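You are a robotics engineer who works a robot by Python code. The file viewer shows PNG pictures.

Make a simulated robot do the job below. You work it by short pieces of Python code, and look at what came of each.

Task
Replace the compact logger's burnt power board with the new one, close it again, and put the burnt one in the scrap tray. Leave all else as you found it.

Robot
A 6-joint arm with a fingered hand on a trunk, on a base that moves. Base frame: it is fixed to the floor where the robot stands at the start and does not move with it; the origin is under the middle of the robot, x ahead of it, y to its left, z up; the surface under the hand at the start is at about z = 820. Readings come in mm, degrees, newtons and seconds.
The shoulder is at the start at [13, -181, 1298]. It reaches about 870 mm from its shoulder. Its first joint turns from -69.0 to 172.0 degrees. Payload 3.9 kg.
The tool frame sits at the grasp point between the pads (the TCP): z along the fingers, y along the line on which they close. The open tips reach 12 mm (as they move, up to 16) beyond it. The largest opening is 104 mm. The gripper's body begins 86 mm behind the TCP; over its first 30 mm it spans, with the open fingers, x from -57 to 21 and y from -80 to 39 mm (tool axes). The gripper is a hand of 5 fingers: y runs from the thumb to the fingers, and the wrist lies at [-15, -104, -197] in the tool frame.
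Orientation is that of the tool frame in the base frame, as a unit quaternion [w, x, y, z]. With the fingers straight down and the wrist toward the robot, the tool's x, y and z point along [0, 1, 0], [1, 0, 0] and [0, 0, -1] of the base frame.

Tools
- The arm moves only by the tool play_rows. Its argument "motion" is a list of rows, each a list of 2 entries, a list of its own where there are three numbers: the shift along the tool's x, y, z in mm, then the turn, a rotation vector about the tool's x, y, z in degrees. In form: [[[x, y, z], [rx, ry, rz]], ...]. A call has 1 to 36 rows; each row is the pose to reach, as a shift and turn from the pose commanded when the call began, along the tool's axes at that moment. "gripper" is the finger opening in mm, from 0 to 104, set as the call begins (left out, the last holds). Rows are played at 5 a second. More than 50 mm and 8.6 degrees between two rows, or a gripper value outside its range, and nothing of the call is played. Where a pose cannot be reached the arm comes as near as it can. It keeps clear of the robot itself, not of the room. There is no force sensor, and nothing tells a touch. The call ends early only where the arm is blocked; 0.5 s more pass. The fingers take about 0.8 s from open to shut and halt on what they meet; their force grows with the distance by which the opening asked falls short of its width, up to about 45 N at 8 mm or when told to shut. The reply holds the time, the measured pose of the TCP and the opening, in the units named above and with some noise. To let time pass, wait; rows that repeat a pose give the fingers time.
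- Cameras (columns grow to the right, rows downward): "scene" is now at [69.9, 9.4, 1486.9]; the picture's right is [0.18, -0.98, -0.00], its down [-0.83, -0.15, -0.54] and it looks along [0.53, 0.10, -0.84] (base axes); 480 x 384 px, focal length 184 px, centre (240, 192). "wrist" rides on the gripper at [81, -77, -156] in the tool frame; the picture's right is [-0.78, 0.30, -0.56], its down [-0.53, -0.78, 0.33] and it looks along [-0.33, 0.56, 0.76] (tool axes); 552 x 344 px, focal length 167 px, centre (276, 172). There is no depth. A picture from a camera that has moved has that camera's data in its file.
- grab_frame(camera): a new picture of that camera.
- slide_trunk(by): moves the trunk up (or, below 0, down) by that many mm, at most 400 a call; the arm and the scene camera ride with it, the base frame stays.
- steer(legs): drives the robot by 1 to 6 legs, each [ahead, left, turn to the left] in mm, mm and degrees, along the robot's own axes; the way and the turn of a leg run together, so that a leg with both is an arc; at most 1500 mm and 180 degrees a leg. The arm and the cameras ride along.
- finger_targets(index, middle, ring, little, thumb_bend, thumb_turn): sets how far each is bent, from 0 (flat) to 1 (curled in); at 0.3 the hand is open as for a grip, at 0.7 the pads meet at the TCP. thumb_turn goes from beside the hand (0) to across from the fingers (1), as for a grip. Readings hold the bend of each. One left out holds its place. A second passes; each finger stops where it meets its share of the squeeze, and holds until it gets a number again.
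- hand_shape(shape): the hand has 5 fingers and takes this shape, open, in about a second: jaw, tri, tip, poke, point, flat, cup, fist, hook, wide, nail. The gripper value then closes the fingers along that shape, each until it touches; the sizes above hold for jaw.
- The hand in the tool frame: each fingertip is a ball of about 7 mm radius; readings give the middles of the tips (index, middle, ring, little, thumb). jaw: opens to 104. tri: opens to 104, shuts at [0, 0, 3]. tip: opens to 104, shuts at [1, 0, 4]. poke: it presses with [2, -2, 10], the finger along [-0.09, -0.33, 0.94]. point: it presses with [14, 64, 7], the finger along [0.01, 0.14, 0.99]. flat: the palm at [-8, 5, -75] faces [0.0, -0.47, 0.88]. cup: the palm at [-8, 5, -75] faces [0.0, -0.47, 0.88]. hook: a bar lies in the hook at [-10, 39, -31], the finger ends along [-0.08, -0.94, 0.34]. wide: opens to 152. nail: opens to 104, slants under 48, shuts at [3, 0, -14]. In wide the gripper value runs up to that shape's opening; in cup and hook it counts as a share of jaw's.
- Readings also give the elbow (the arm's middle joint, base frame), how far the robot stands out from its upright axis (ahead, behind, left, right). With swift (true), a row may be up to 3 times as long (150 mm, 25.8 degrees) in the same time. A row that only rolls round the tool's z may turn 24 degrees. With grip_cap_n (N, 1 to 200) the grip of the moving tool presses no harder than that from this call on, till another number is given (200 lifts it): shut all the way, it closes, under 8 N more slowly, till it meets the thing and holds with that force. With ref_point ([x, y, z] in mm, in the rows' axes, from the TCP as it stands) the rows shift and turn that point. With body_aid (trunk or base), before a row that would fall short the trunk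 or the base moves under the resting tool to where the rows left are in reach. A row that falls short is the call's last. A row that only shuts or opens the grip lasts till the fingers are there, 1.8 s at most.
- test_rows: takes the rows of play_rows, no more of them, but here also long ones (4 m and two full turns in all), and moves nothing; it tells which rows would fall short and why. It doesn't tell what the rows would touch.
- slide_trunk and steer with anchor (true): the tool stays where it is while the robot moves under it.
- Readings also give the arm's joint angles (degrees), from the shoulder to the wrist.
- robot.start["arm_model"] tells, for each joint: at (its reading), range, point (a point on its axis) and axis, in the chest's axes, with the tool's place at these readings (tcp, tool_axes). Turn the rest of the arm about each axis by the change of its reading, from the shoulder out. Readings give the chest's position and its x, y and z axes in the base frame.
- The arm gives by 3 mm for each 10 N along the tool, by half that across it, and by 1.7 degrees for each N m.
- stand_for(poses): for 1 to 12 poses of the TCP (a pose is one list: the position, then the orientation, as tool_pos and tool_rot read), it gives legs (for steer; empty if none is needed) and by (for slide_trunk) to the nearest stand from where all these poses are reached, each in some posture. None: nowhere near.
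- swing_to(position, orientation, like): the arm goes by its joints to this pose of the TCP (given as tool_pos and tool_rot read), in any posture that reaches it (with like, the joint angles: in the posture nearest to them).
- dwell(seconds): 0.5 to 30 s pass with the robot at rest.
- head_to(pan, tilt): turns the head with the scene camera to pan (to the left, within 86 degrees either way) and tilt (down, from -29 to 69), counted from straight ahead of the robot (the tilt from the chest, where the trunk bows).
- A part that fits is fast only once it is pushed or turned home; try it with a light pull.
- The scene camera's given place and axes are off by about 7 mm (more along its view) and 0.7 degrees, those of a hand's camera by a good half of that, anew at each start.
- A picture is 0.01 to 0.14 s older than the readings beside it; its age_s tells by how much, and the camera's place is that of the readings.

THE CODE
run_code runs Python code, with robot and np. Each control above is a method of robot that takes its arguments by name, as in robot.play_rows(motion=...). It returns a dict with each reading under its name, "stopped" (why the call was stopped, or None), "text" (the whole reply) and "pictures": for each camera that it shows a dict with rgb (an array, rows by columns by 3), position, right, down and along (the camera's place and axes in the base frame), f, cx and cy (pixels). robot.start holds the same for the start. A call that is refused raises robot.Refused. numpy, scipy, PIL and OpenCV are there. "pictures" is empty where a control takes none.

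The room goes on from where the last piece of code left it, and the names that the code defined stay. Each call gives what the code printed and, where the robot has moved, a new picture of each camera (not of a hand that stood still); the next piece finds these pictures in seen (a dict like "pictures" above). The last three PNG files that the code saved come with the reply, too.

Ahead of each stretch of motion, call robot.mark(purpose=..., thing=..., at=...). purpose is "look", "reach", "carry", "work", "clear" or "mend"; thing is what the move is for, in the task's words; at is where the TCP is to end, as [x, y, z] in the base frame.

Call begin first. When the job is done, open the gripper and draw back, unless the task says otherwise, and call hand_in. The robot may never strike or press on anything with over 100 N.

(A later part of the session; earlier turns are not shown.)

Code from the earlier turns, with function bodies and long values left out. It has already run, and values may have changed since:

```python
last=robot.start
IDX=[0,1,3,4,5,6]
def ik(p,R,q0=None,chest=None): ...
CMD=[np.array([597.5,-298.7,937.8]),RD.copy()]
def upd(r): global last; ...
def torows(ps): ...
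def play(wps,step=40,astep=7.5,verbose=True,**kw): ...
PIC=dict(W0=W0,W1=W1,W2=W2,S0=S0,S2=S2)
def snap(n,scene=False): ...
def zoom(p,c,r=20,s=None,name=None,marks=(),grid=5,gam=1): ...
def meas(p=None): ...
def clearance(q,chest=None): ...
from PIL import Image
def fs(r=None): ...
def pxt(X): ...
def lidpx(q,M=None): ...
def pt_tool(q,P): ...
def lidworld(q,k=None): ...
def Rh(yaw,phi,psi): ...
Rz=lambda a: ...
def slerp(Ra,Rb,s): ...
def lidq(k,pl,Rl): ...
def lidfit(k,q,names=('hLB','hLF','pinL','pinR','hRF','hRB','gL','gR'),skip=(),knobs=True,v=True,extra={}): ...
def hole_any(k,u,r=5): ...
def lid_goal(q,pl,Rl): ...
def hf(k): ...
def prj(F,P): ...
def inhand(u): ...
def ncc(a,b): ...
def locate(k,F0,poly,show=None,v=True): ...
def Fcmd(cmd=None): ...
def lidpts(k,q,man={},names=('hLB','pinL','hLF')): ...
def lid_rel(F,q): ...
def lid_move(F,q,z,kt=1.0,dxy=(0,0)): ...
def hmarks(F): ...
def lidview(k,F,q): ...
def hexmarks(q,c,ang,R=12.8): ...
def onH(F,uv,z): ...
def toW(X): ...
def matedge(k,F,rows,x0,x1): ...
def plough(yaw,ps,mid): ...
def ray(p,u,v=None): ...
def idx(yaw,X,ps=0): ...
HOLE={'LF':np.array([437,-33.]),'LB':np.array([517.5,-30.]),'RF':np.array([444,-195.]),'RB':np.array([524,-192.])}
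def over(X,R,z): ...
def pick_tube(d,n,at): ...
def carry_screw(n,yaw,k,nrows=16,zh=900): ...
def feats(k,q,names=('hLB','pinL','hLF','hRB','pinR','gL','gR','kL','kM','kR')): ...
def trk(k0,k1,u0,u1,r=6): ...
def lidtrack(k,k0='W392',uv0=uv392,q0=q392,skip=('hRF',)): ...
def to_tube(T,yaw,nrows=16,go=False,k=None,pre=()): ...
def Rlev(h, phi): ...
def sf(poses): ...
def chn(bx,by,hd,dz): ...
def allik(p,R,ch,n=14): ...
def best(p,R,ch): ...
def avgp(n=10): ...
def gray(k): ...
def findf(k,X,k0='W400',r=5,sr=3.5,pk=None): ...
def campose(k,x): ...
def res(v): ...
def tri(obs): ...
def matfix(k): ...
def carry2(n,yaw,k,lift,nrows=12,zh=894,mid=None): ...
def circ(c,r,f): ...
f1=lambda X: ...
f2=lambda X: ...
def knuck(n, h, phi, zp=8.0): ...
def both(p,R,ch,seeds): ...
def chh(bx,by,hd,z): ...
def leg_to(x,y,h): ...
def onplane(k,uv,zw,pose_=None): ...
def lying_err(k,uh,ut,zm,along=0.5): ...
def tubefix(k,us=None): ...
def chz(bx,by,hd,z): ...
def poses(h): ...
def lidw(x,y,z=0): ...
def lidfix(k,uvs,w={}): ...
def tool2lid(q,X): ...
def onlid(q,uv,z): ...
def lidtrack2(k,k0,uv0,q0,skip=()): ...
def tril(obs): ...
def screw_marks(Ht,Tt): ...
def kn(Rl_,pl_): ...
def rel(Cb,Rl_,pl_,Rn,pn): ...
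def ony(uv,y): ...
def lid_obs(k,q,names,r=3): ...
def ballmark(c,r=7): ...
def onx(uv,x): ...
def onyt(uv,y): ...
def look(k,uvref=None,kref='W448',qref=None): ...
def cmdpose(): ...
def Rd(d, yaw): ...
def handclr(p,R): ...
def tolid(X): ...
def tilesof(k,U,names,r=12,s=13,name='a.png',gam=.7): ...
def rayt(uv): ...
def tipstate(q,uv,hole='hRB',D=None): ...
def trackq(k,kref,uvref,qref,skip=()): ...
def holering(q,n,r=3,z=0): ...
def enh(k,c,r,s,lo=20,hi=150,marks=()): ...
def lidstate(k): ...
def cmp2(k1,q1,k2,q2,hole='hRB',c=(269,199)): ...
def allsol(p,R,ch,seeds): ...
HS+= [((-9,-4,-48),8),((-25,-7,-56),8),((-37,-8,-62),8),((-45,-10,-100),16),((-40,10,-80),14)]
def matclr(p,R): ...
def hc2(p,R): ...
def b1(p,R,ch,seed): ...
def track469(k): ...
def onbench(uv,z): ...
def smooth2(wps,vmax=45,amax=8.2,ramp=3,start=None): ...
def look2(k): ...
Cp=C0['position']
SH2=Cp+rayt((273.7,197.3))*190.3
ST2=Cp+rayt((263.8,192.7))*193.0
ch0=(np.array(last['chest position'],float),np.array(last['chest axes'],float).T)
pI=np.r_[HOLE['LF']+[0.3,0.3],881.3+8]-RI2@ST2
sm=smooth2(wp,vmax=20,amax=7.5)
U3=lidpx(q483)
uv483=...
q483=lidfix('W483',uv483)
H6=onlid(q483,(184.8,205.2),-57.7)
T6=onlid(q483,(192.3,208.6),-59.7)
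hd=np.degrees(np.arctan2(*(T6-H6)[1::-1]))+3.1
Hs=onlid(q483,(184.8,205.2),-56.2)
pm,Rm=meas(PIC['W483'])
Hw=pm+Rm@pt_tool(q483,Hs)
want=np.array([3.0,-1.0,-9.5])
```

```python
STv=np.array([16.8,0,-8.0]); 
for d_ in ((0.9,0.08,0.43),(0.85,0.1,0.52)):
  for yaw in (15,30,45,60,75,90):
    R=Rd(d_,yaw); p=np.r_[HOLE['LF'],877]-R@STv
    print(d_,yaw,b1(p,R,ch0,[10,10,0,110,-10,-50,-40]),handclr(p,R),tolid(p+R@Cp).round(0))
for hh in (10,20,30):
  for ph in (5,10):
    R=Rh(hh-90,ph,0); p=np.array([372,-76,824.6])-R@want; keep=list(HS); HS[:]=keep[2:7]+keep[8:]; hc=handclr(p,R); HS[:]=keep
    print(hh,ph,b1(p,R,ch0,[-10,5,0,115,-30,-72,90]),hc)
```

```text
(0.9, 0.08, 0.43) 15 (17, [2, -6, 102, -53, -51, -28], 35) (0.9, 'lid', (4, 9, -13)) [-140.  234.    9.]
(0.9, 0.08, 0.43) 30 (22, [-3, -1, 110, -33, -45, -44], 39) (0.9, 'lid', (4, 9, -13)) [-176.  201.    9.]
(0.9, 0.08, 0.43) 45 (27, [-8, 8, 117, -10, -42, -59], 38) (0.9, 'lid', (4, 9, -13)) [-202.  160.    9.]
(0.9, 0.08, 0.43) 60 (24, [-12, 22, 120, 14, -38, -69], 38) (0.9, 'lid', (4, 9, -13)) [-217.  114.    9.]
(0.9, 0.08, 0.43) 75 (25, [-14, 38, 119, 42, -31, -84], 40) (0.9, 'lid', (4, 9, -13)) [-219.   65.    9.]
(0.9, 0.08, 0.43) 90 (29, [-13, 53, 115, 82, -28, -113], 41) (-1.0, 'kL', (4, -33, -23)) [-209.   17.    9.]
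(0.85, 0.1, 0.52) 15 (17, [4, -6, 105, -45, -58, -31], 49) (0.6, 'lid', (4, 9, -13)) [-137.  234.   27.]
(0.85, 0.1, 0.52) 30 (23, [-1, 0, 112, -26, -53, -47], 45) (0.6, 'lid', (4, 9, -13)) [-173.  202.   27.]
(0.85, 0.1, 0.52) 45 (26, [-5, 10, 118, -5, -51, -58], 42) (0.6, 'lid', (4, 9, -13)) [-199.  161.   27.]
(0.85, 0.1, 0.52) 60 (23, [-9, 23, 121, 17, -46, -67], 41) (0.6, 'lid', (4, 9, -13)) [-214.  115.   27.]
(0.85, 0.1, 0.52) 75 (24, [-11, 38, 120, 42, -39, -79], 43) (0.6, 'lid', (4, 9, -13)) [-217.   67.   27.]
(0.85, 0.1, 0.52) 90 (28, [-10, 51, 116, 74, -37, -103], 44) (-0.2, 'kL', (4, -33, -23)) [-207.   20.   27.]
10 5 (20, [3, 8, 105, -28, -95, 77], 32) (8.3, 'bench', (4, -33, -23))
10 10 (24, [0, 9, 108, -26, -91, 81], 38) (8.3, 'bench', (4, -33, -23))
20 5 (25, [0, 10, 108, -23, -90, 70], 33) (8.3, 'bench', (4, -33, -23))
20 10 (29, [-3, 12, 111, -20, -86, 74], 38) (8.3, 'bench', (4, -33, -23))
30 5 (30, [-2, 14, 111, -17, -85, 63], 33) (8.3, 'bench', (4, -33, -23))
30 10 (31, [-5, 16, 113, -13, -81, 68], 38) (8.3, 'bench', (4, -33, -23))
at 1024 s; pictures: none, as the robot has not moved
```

```python
Tw=pm+Rm@pt_tool(q483,onlid(q483,(192.3,208.6),-58.2)); print(Hw,Tw)
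TBALL=np.array([2.4,-16.7,-15.3])
def pushpose(psi,gap,hh,z,ph=12):
    c,s=np.cos(np.radians(psi)),np.sin(np.radians(psi)); B=np.r_[Tw[:2]-13.5*np.array([c,s])+gap*np.array([-s,c]),0]
    R=Rh(hh-90,ph,0); p=B-R@TBALL; p[2]=z; return p,R
ps,Rs=pushpose(-48,14,2,824); print(ps,b1(ps,Rs,ch0,[-10,5,0,115,-30,-72,90]),hc2(ps-[0,0,9],Rs))
keep=list(HS); HS[:]=keep[2:7]+keep[8:]; print(handclr(ps-[0,0,9],Rs)); HS[:]=keep
p0,R0=CMD[0].copy(),CMD[1].copy()
wp=[(p0+[-12,-4,10],slerp(R0,Rs,.1)),(np.array([398,-62,905.]),slerp(R0,Rs,.5)),(np.array([378,-64,870.]),slerp(R0,Rs,.85)),(ps+[-2,0,15],Rs),(ps,Rs)]
sm=smooth2(wp); print(len(sm))
q=np.array(last['joint angles'],float)
for i,(a,b,_) in enumerate(sm):
    q,e=ik(a,b,q)
    if i%2: print(a.round(0),round(e,1),q[IDX].round(0),clearance(q),handclr(a,b))
t=robot.test_rows(motion=torows([(a,b) for a,b,_ in sm]+[(ps-[0,0,10],Rs)]))['text']; print(t.split('\n')[0])
```

```text
[380.15 -52.58 825.38] [389.01 -62.41 823.38]
[391.8  -59.67 824.  ] (22, [6, 3, 103, -33, -93, 86], 28) (5.6, 'bench', (4, -22, -19))
(6.4, 'lid', (4, -33, -23))
21
[443. -48. 904.] 0.0 [ 10.   8. 117.  -6. -84. -46.] (80, 'logger', 13) (20.6, 'lid', (4, 9, -13))
[432. -51. 909.] 0.0 [  8.   7. 118. -11. -83. -33.] (86, 'logger', 13) (26.8, 'lid', (4, 9, -13))
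[421. -55. 908.] 0.0 [  7.   6. 118. -17. -83. -18.] (87, 'logger', 13) (27.4, 'lid', (4, 9, -13))
[410. -58. 906.] 0.0 [  6.   6. 118. -23. -83.  -3.] (89, 'logger', 13) (27.4, 'kL', (4, 9, -13))
[400. -61. 905.] 0.0 [  5.   5. 118. -27. -85.  12.] (91, 'logger', 13) (27.8, 'kL', (4, 9, -13))
[393. -63. 896.] 0.0 [  5.   5. 117. -31. -87.  27.] (85, 'logger', 13) (20.3, 'lid', (4, 9, -13))
[386. -63. 885.] 0.0 [  4.   4. 115. -33. -89.  42.] (78, 'logger', 13) (14.0, 'lid', (4, 9, -13))
[380. -64. 874.] 0.0 [  4.   4. 113. -34. -93.  58.] (71, 'logger', 13) (15.3, 'lid', (4, 9, -13))
[384. -62. 854.] 0.0 [  5.   4. 109. -34. -95.  74.] (55, 'logger', 13) (10.3, 'lid', (6, 20, -24))
[390. -60. 835.] 0.0 [  6.   4. 105. -33. -95.  85.] (37, 'logger', 13) (7.9, 'lid', (4, -33, -23))
every row is in reach
at 1024 s; pictures: scene, wrist
```

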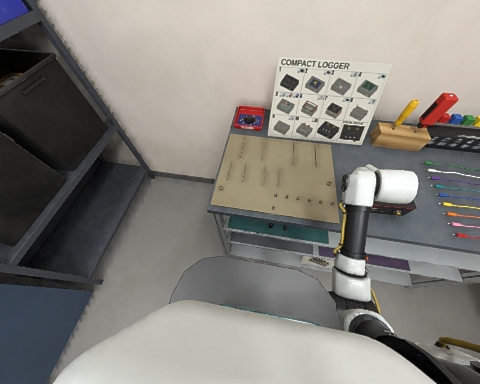

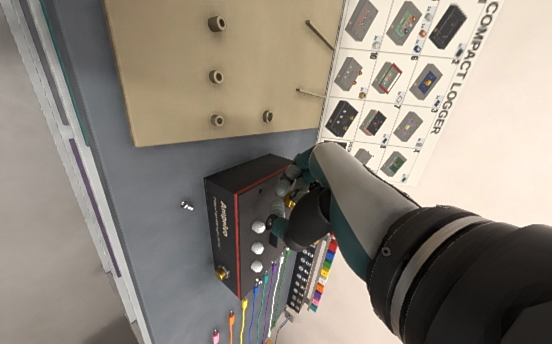

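```python
def ballpose(B,hh,z,ph): R=Rh(hh-90,ph,0); p=np.r_[B,0]-R@TBALL; p[2]=z; return p,R
ps,Rs=ballpose([385,-39.6],2,823,16); keep=list(HS); HS[:]=keep[2:7]+keep[8:]; print(ps,handclr(ps-[0,0,9],Rs)); HS[:]=keep
wp=[(p0+[-12,-4,10],slerp(R0,Rs,.1)),(np.array([396,-60,905.]),slerp(R0,Rs,.5)),(np.array([375,-61,870.]),slerp(R0,Rs,.85)),(ps+[-3,0,15],Rs),(ps,Rs)]
sm=smooth2(wp)
t=robot.test_rows(motion=torows([(a,b) for a,b,_ in sm]+[(ps-[0,0,10],Rs)]))['text']; print(t.split('\n')[0])
robot.mark(purpose="mend", thing="screw", at=ps.round(1).tolist())
if t.startswith('every'):
    play(sm,astep=8.55,gripper=18,grip_cap_n=10); fs(); snap('484')
    q484=lidq('W484',np.array([475.7,-113.1,880.5]),Rz(3.1)); U4=lidpx(q484); ft=np.array(last['fingertips'])
    tilesof('W484',U4,['hLF','pinLt','sLB','cLF','gL','gR','kL','kM','kR','sRF','pinRt','cRF'],r=11,s=14,name='b.png')
    zoom('W484',(274,200),(22,18),name='a.png',gam=.7,marks=screw_marks(pt_tool(q484,H6),pt_tool(q484,T6))+[ballmark(ft[0]),ballmark(ft[4])])
```

```text
[387.49 -56.22 823.  ] (7.4, 'bench', (4, -33, -23))
every row is in reach
t 1028.2 stop None pos [386.6 -55.4 821.5] err [-0.9  0.8 -1.5] rerr [ 0.1 -0.1 -0.2] w 17.9 q [2.3, 2.3, 0.0, 106.3, -34.3, -89.7, 88.6]
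t 1028.2 p [386.6, -55.4, 821.5] w 17.9 bend [0.72, 0.93, 0.95, 0.96, 0.5, 1.0] I [  2.3  16.8 -13.7] M [ -9.  -3. -47.] T [  3.2 -17.3 -14.3]
a.png origin 252 182 scale 27
at 1028 s; pictures: scene, wrist, b.png, a.png
```

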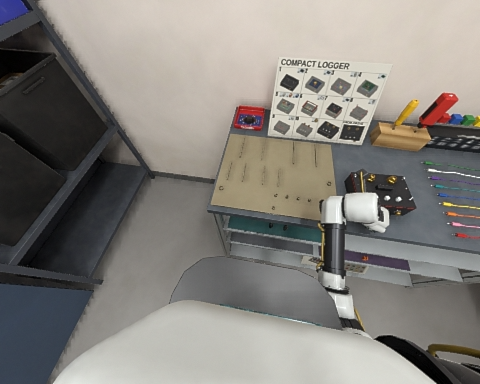

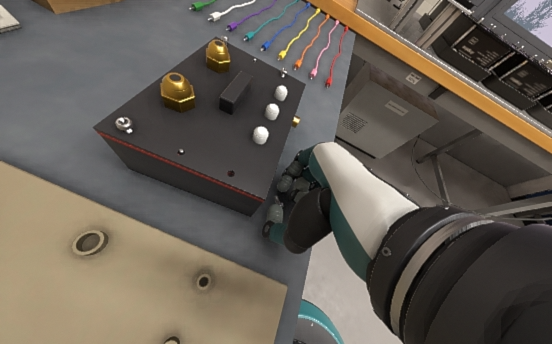

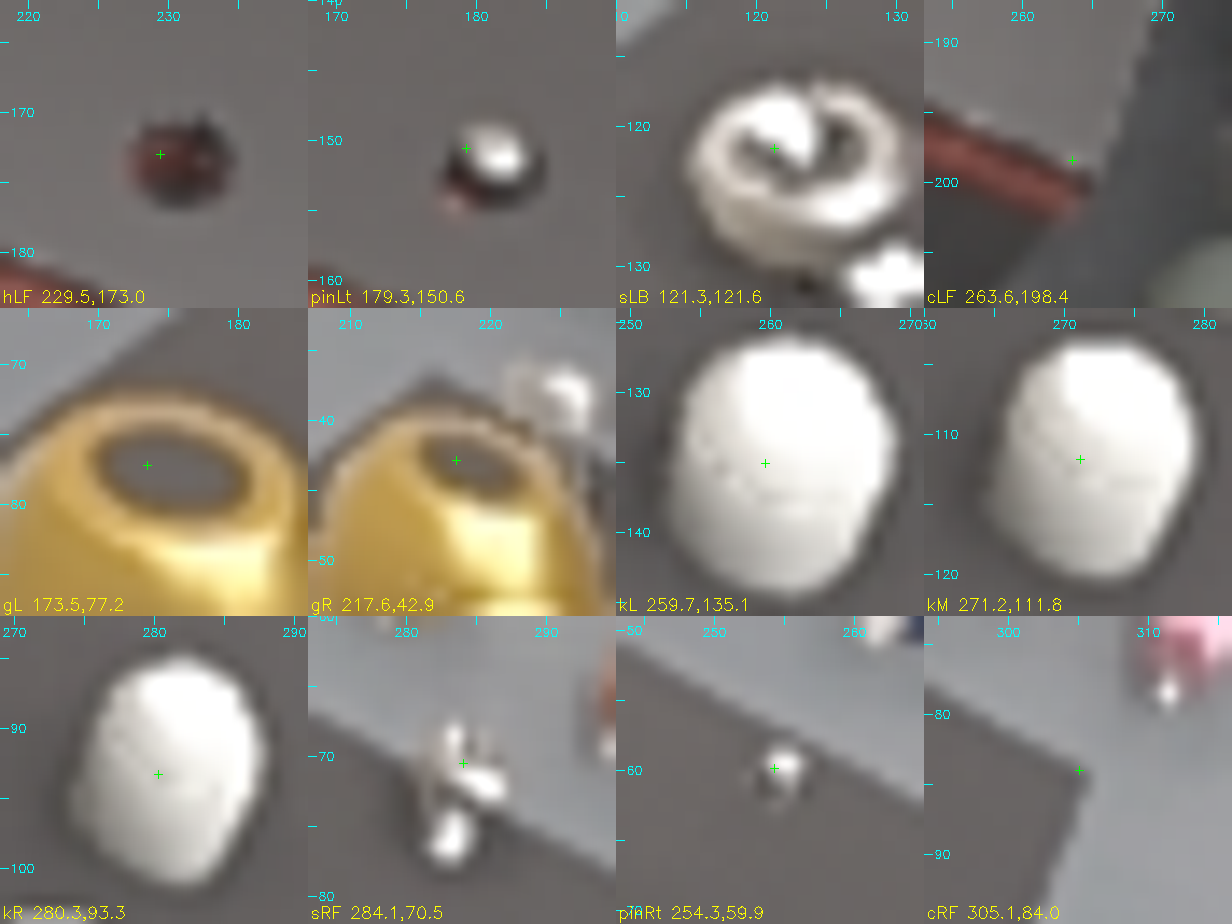

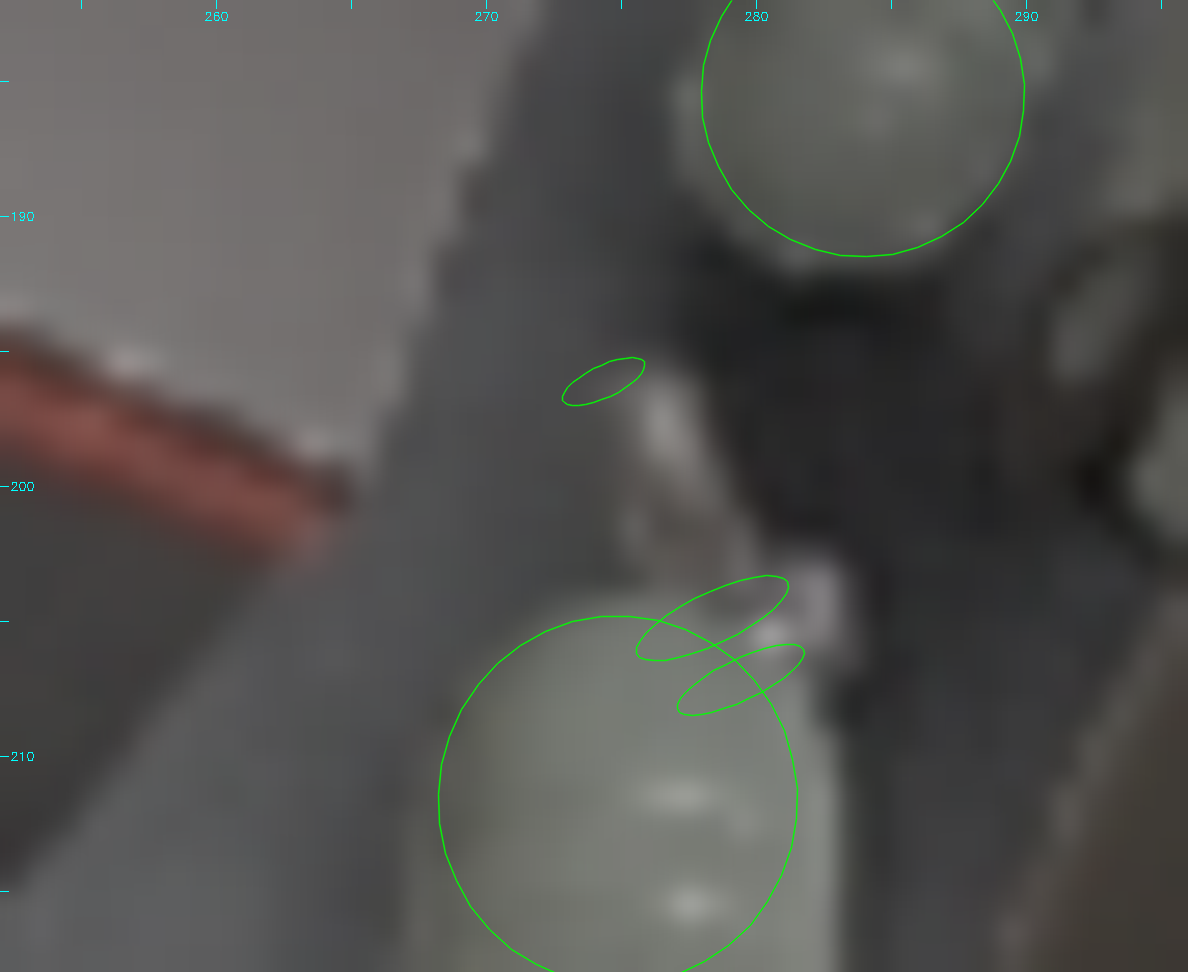

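```python
uv484={'hLF':(230.9,173.7),'pinLt':(181.4,151.3),'sLB':(122.7,123.2),'cLF':(265.2,199.2),'gL':(175.3,77.8),'gR':(218.9,43.4),'kL':(260.8,135.3),'kM':(272.1,111.7),'kR':(281,93),'sRF':(284.1,70.5),'pinRt':(254.9,59.7),'cRF':(306.2,84.1)}
q484=lidfix('W484',uv484); lidworld(q484,'W484')
Bl=[(tool2lid(q484,ft[i])+[0,0,61.7]) for i in (0,4)]; print(Bl,H6,T6,pxt(pt_tool(q484,H6)),pxt(pt_tool(q484,T6)))
p0,R0=CMD[0].copy(),CMD[1].copy(); TB2=ft[4].copy(); B0=p0+R0@TB2
Tl=onlid(q484,(192.3,208.6),0) if False else onlid(q483,(192.3,208.6),-58.2)
Wl=Rz(3.1); Tc=B0+Wl@(Tl-tool2lid(q484,TB2)); print(B0,Tc)
dz=-(Bl[0][2]-10.0); print(dz)
w=[(p0+[0,0,dz*.5],R0,60),(p0+[0,-1,dz*.9],R0,60)]
for psi,hh in ((-33,3),(-24,4),(-15,6),(-6,8),(3,10),(11,12),(17,14),(20,15)):
    c,s=np.cos(np.radians(psi)),np.sin(np.radians(psi)); B=np.r_[Tc[:2]-13.0*np.array([c,s])+11.0*np.array([-s,c]),0]
    R=Rh(hh-90,16-(hh-2)*.5,0); p=B-R@TB2; p[2]=B0[2]+dz-(R@TB2)[2]; w.append((p,R,60)); print(p.round(1),B.round(1))
t=robot.test_rows(motion=torows([(a,b) for a,b,_ in w]))['text']; print(t.split('\n')[0])
```

```text
W484 {'hLF': 0.2, 'pinLt': 0.5, 'sLB': 0.7, 'cLF': 0.1, 'gL': 0.4, 'gR': 0.4, 'kL': 0.3, 'kM': 0.5, 'kR': 0.6, 'sRF': 0.9, 'pinRt': 0.3, 'cRF': 0.3} rot [ 0.  -0.1  0.3]
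  lid world [ 474.5 -113.1  880.8] [-0.2 -0.   3.2] corner z {'cLF': 880.5, 'cRF': 881.0, 'cLB': 880.5, 'cRB': 881.0}
[array([-86.55,  45.13,  16.37]), array([-85.03,  79.2 ,  17.31])] [-92.05  65.74 -57.7 ] [-83.66  55.36 -59.7 ] [[279.99 206.24]] [[275.39 196.33]]
[386.02 -38.96 837.63] [387.9  -61.57 823.82]
-6.367202735836216
[384.6 -62.5 816.6] [383.  -45.3   0. ]
[382.3 -63.5 816.6] [380.5 -46.2   0. ]
[380.3 -64.8 816.6] [378.2 -47.6   0. ]
[378.6 -66.4 816.6] [376.1 -49.3   0. ]
[377.2 -68.3 816.6] [374.3 -51.3   0. ]
[376.2 -70.3 816.6] [373.  -53.3   0. ]
[375.8 -71.8 816.6] [372.3 -54.9   0. ]
[375.6 -72.6 816.6] [371.9 -55.7   0. ]
every row is in reach
at 1028 s; pictures: scene, wrist
```

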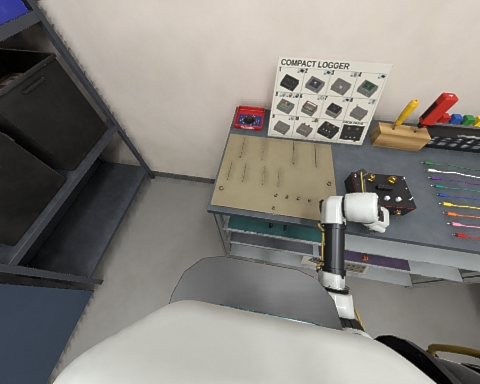

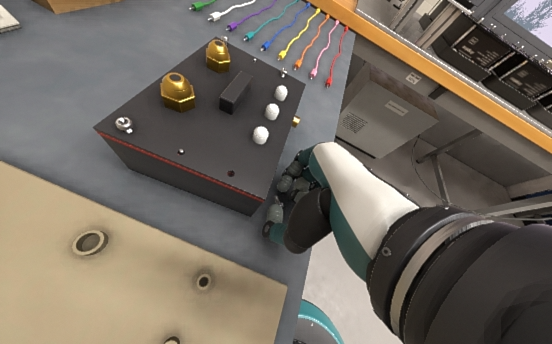

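```python
w2=w[:2]+[((w[1][0]+w[2][0])/2*[1,1,0]+[0,0,w[2][0][2]],R0,60)]+w[2:]
pe,Re,_=w2[-1]; w2+=[(pe+Re@np.array([0,-2.5,0]),Re,60),(pe+Re@np.array([0,-5,0]),Re,60)]
robot.mark(purpose="mend", thing="screw", at=w2[-1][0].round(1).tolist())
play(w2); fs()
def look3(k,H=None,T=None):
    snap(k); q=lidtrack2('W'+k,'W484',uv484,q484); lidworld(q,'W'+k); ft=np.array(last['fingertips'])
    print('  sep',np.linalg.norm(ft[0]-ft[4]).round(1),'balls',[(tool2lid(q,ft[i])+[0,0,61.7]).round(1) for i in (0,4)])
    zoom('W'+k,(274,199),(20,16),name='a.png',gam=.6,marks=([] if H is None else screw_marks(pt_tool(q,H),pt_tool(q,T)))+[ballmark(ft[0]),ballmark(ft[4])])
    return q,ft
q485,ft=look3('485')
```

```text
t 1031.1 stop None pos [373.2 -68.3 815.4] err [-1.1 -0.5 -1.2] rerr [-0.1  0.  -0.2] w 17.9 q [-0.5, 7.3, 0.0, 109.3, -26.6, -88.8, 75.8]
t 1031.1 p [373.2, -68.3, 815.4] w 17.9 bend [0.72, 0.93, 0.95, 0.96, 0.5, 1.0] I [  2.3  16.8 -13.7] M [ -9.  -3. -47.] T [  3.2 -17.3 -14.3]
W485 {'hLF': 0.4, 'pinLt': 0.1, 'cLF': 0.3, 'kL': 0.3, 'kM': 0.5, 'kR': 0.5, 'pinRt': 0.4, 'cRF': 0.9} rot [-0.5  0.1  0.5]
  lid world [ 473.2 -112.5  880.9] [-0.1  0.5  3.4] corner z {'cLF': 881.3, 'cRF': 881.5, 'cLB': 880.3, 'cRB': 880.4}
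  sep 34.1 balls [array([-94.7,  34.8,   9.4]), array([-100.7,   68.4,   10. ])]
a.png origin 254 183 scale 31
at 1031 s; pictures: scene, wrist, a.png
```

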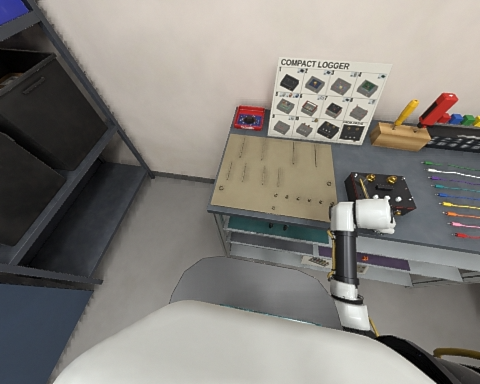

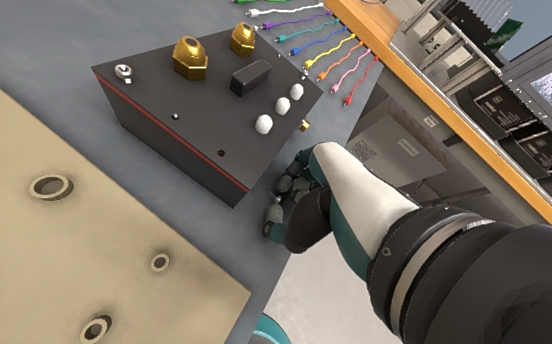

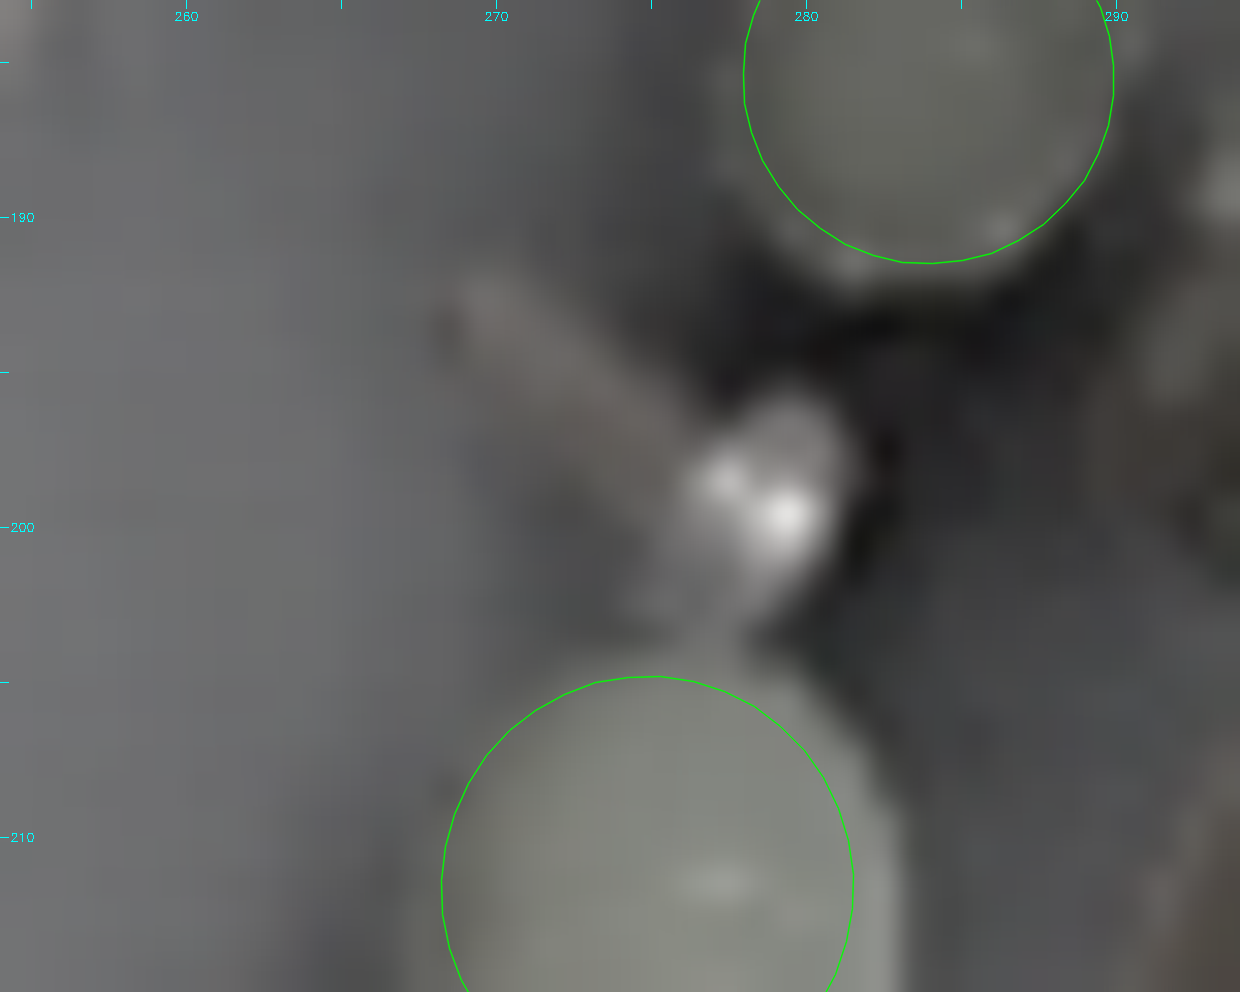

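```python
H7=onlid(q485,(278.2,199.2),-57.7); T7=onlid(q485,(268.6,192.7),-59.7); hd=np.degrees(np.arctan2(*(T7-H7)[1::-1]))+3.1; print(H7,T7,np.linalg.norm(T7-H7),hd)
Hs=onlid(q485,(278.2,199.2),-56.2); Ht=pt_tool(q485,Hs); Tt=pt_tool(q485,onlid(q485,(268.6,192.7),-58.2)); print(Ht,Tt)
zoom('W485',(274,197),(12,10),name='a.png',gam=.6,marks=screw_marks(pt_tool(q485,H7),pt_tool(q485,T7)))
```

```text
[-98.38  50.95 -57.7 ] [-85.3   50.69 -59.7 ] 13.2310034000754 1.9679328322932417
[ 1.75 -0.49 -9.94] [13.86  2.33 -5.75]
a.png origin 262 187 scale 50
at 1031 s; pictures: a.png
```

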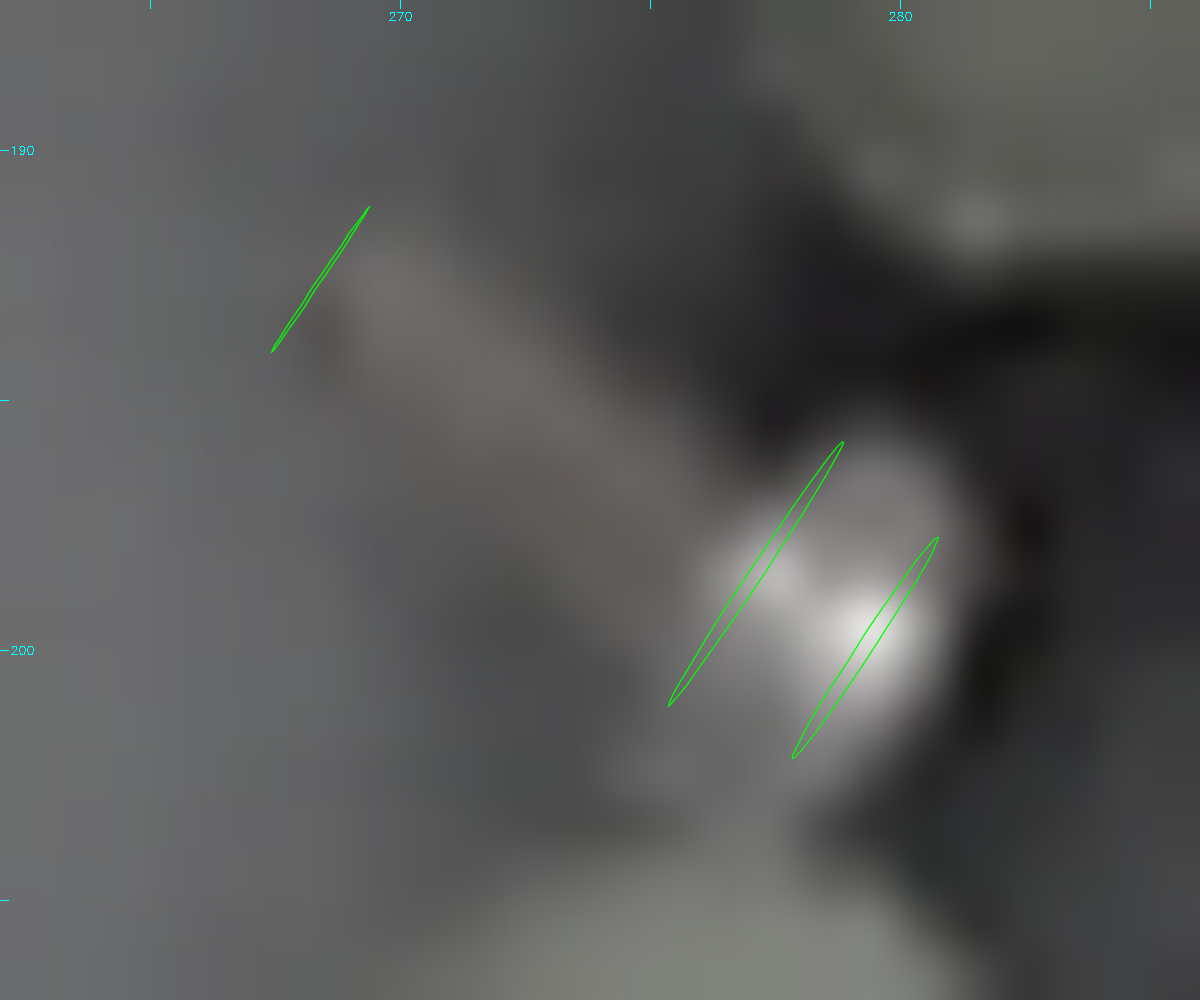

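```python
p0,R0=CMD[0].copy(),CMD[1].copy(); R1=Rh(8-90,9,0); want=np.array([2.7,-0.5,-10.4]); tg=p0+R0@Ht-R1@want; print(tg-p0)
robot.mark(purpose="reach", thing="screw", at=tg.round(1).tolist())
play([(p0+(tg-p0)*.6,slerp(R0,R1,.6),60),(tg,R1,60)]); q486,ft=look3('486',H7,T7); print(pt_tool(q486,Hs))
```

```text
[-1.   -0.15 -0.61]
t 1031.9 stop None pos [373.2 -68.1 815.4] err [-0.1 -0.2 -0.6] rerr [ 0.1 -0.1  0.2] w 17.9 q [1.8, 5.6, 0.0, 106.9, -30.0, -92.3, 80.2]
W486 {'hLF': 0.4, 'pinLt': 0.1, 'sLB': 0.5, 'cLF': 0.2, 'gR': 0.3, 'kL': 0.8, 'kM': 0.8, 'kR': 0.9, 'sRF': 0.3, 'pinRt': 0.4, 'cRF': 0.4} rot [-0.1 -0.   0.4]
  lid world [ 474.1 -113.5  881.8] [-0.1  0.1  3.3] corner z {'cLF': 881.7, 'cRF': 882.1, 'cLB': 881.5, 'cRB': 881.8}
  sep 34.1 balls [array([-96.8,  35.3,  10.2]), array([-99. ,  69.3,  10.9])]
a.png origin 254 183 scale 31
[ 1.75  0.24 -9.07]
at 1032 s; pictures: scene, wrist, a.png
```

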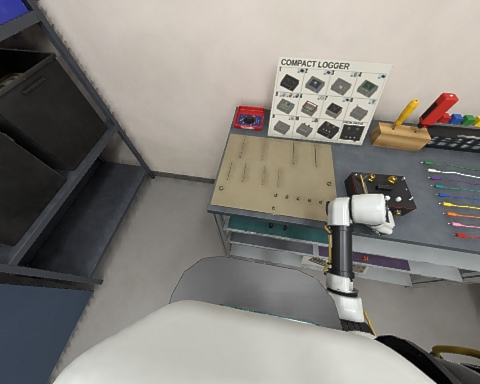

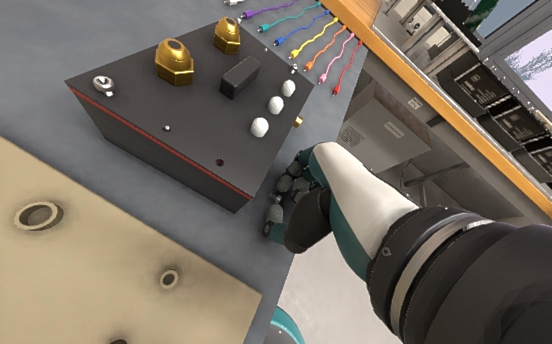

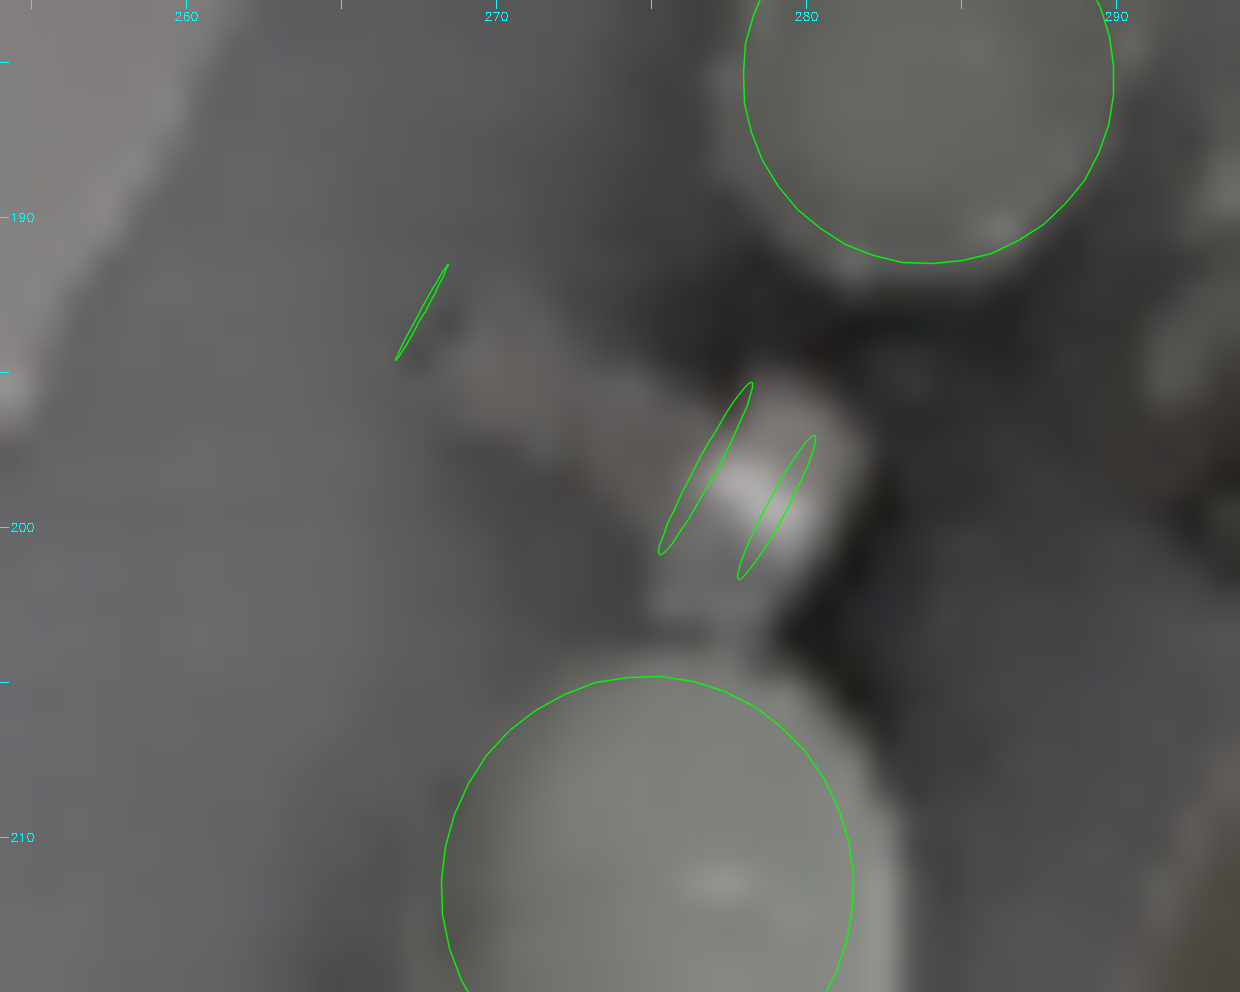

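```python
p0,R0=CMD[0].copy(),CMD[1].copy(); tg=p0+R0@np.array([-1.2,0.2,0]); tg[2]=p0[2]-0.9
robot.mark(purpose="reach", thing="screw", at=tg.round(1).tolist())
play([(tg,R0,60)]*5,gripper=4.6,grip_cap_n=3); fs(); q487,ft=look3('487',H7,T7); print(pt_tool(q487,Hs))
```

```text
t 1033.2 stop None pos [370.1 -67.9 813.3] err [-2.1  0.4 -1.8] rerr [ 0.1 -0.1  0.2] w 5.9 q [1.4, 5.9, 0.0, 107.1, -29.8, -92.1, 80.4]
t 1033.2 p [370.1, -67.9, 813.3] w 5.9 bend [0.75, 0.96, 0.98, 0.99, 0.5, 1.0] I [  3.6   8.1 -14. ] M [ -7.6  -2.7 -52. ] T [  1.6 -12.1 -15.9]
W487 {'hLF': 0.3, 'pinLt': 0.1, 'cLF': 0.0, 'gR': 0.1, 'kL': 0.9, 'kM': 0.8, 'kR': 0.7, 'sRF': 0.1, 'pinRt': 0.4, 'cRF': 0.5} rot [-0.3 -0.   0.5]
  lid world [ 473.5 -113.4  881.8] [-0.1  0.3  3.4] corner z {'cLF': 882.0, 'cRF': 882.4, 'cLB': 881.2, 'cRB': 881.7}
  sep 20.4 balls [array([-98.4,  42.7,   8.9]), array([-102.4,   62.6,   10.5])]
a.png origin 254 183 scale 31
[  4.13  -0.91 -10.43]
at 1033 s; pictures: scene, wrist, a.png
```

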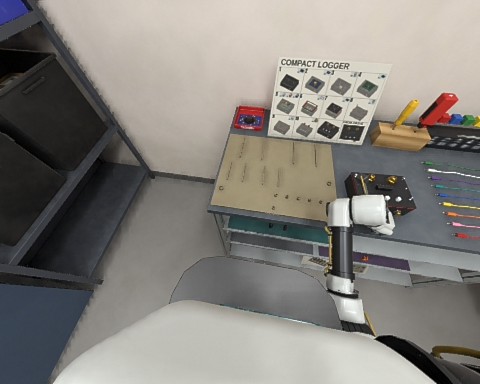

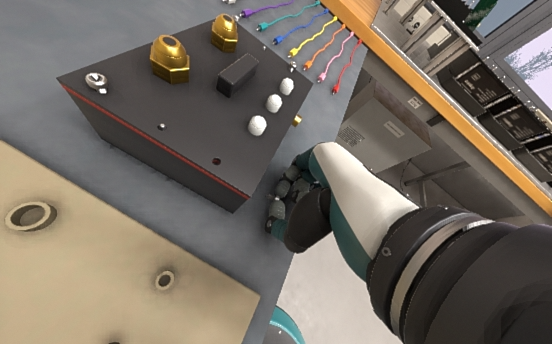

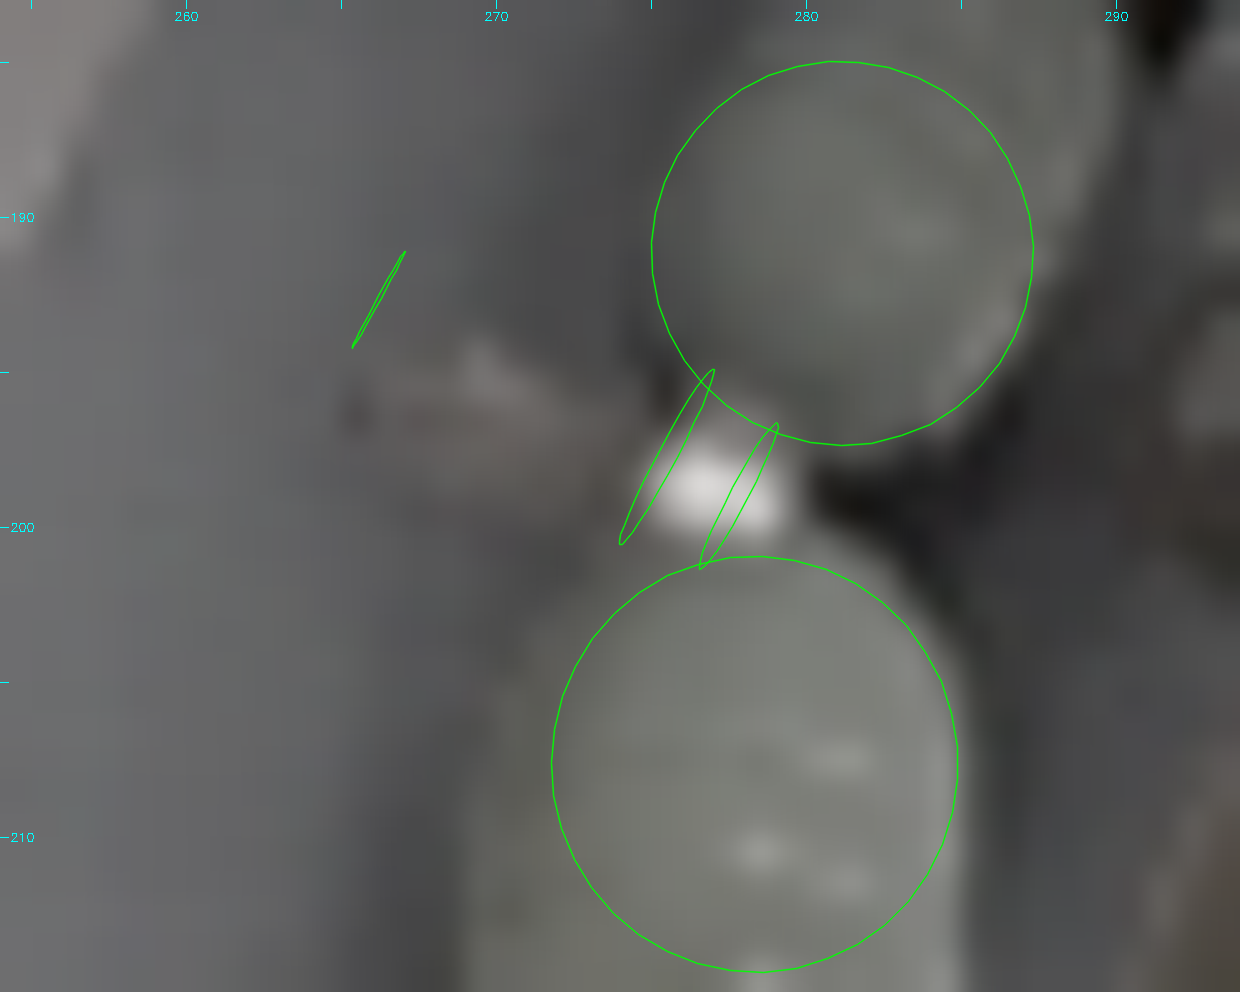

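```python
p0,R0=CMD[0].copy(),CMD[1].copy()
robot.mark(purpose="carry", thing="screw", at=(p0+[0,0,12]).round(1).tolist())
play([(p0+[0,0,z],R0,60) for z in (1,3,6,9.5,12)]); fs(); q488,ft=look3('488',H7,T7)
ims=[zoom(k,(273,198),(12,8),s=26,gam=.6) for k in ('W487','W488')]
Image.fromarray(np.hstack(ims)).save('b.png')
```

```text
t 1034.7 stop None pos [371.5 -67.5 827.3] err [-0.7  0.8  0.2] rerr [ 0.1 -0.1  0.2] w 3.2 q [2.1, 5.9, 0.0, 108.7, -29.8, -94.2, 79.1]
t 1034.7 p [371.5, -67.5, 827.3] w 3.2 bend [0.75, 0.95, 0.97, 0.98, 0.5, 1.0] I [  3.5   7.1 -12.8] M [ -8.   -5.  -50.1] T [  1.9 -12.3 -14.7]
W488 {'hLF': 0.2, 'pinLt': 0.3, 'sLB': 0.3, 'cLF': 0.4, 'gL': 0.2, 'gR': 0.2, 'kL': 0.4, 'kM': 0.4, 'kR': 0.3, 'pinRt': 0.3, 'cRF': 0.6} rot [-0.3  0.   0.5]
  lid world [ 474.2 -114.1  879.8] [-0.1  0.3  3.4] corner z {'cLF': 880.0, 'cRF': 880.3, 'cLB': 879.4, 'cRB': 879.7}
  sep 19.6 balls [array([-98.2,  44.6,  20.5]), array([-101.7,   63.8,   22.1])]
a.png origin 254 183 scale 31
at 1035 s; pictures: scene, wrist, a.png, b.png
```

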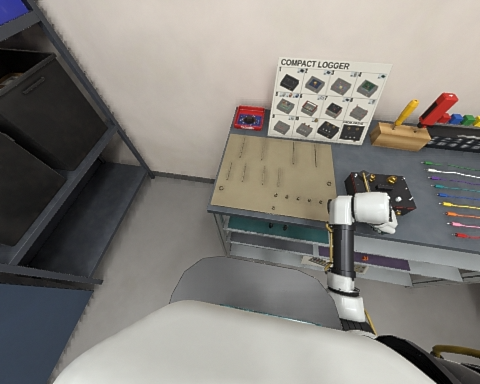

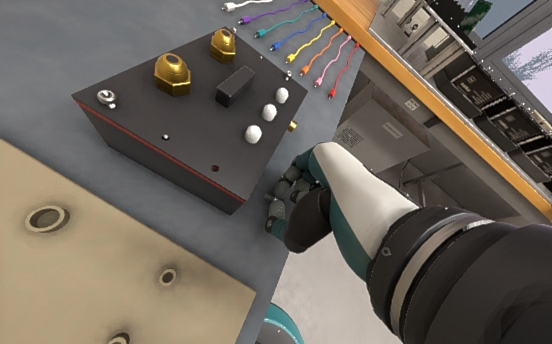

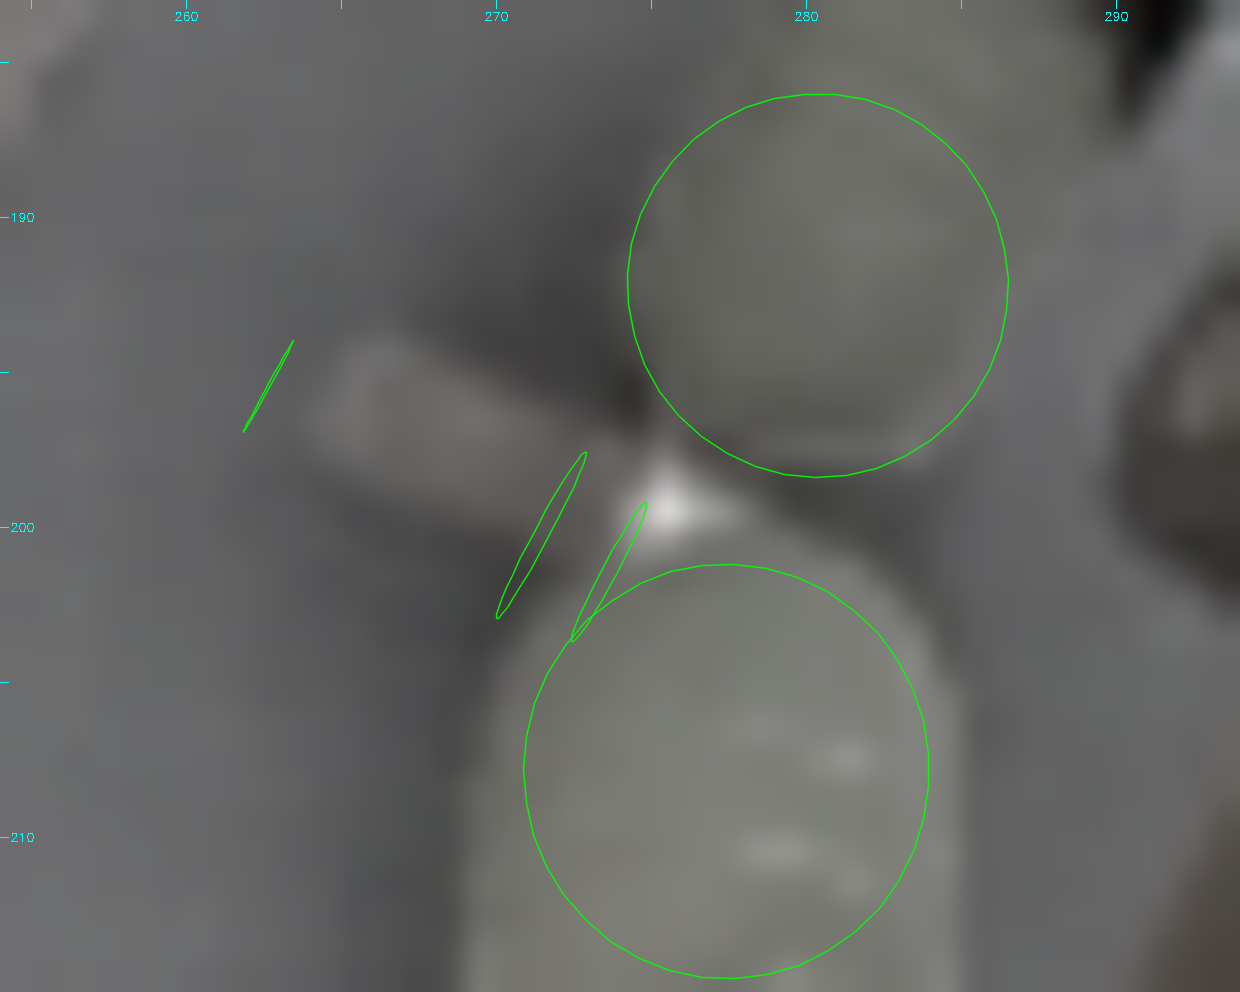

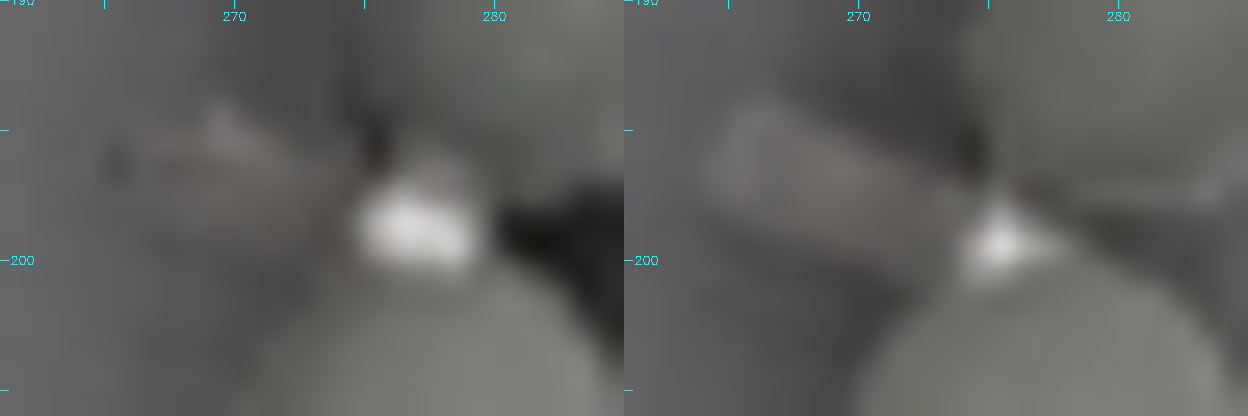

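```python
r=upd(robot.dwell(seconds=3)); fs(); snap('489')
ims=[zoom(k,(273,198),(12,8),s=26,gam=.6) for k in ('W488','W489')]
Image.fromarray(np.hstack(ims)).save('b.png')
```

```text
t 1037.7 p [371.4, -67.6, 827.1] w 3.2 bend [0.75, 0.94, 0.96, 0.97, 0.5, 1.0] I [  3.5   7.1 -12.8] M [ -8.6  -3.9 -49.1] T [  1.9 -12.3 -14.7]
at 1038 s; pictures: scene, wrist, b.png
```

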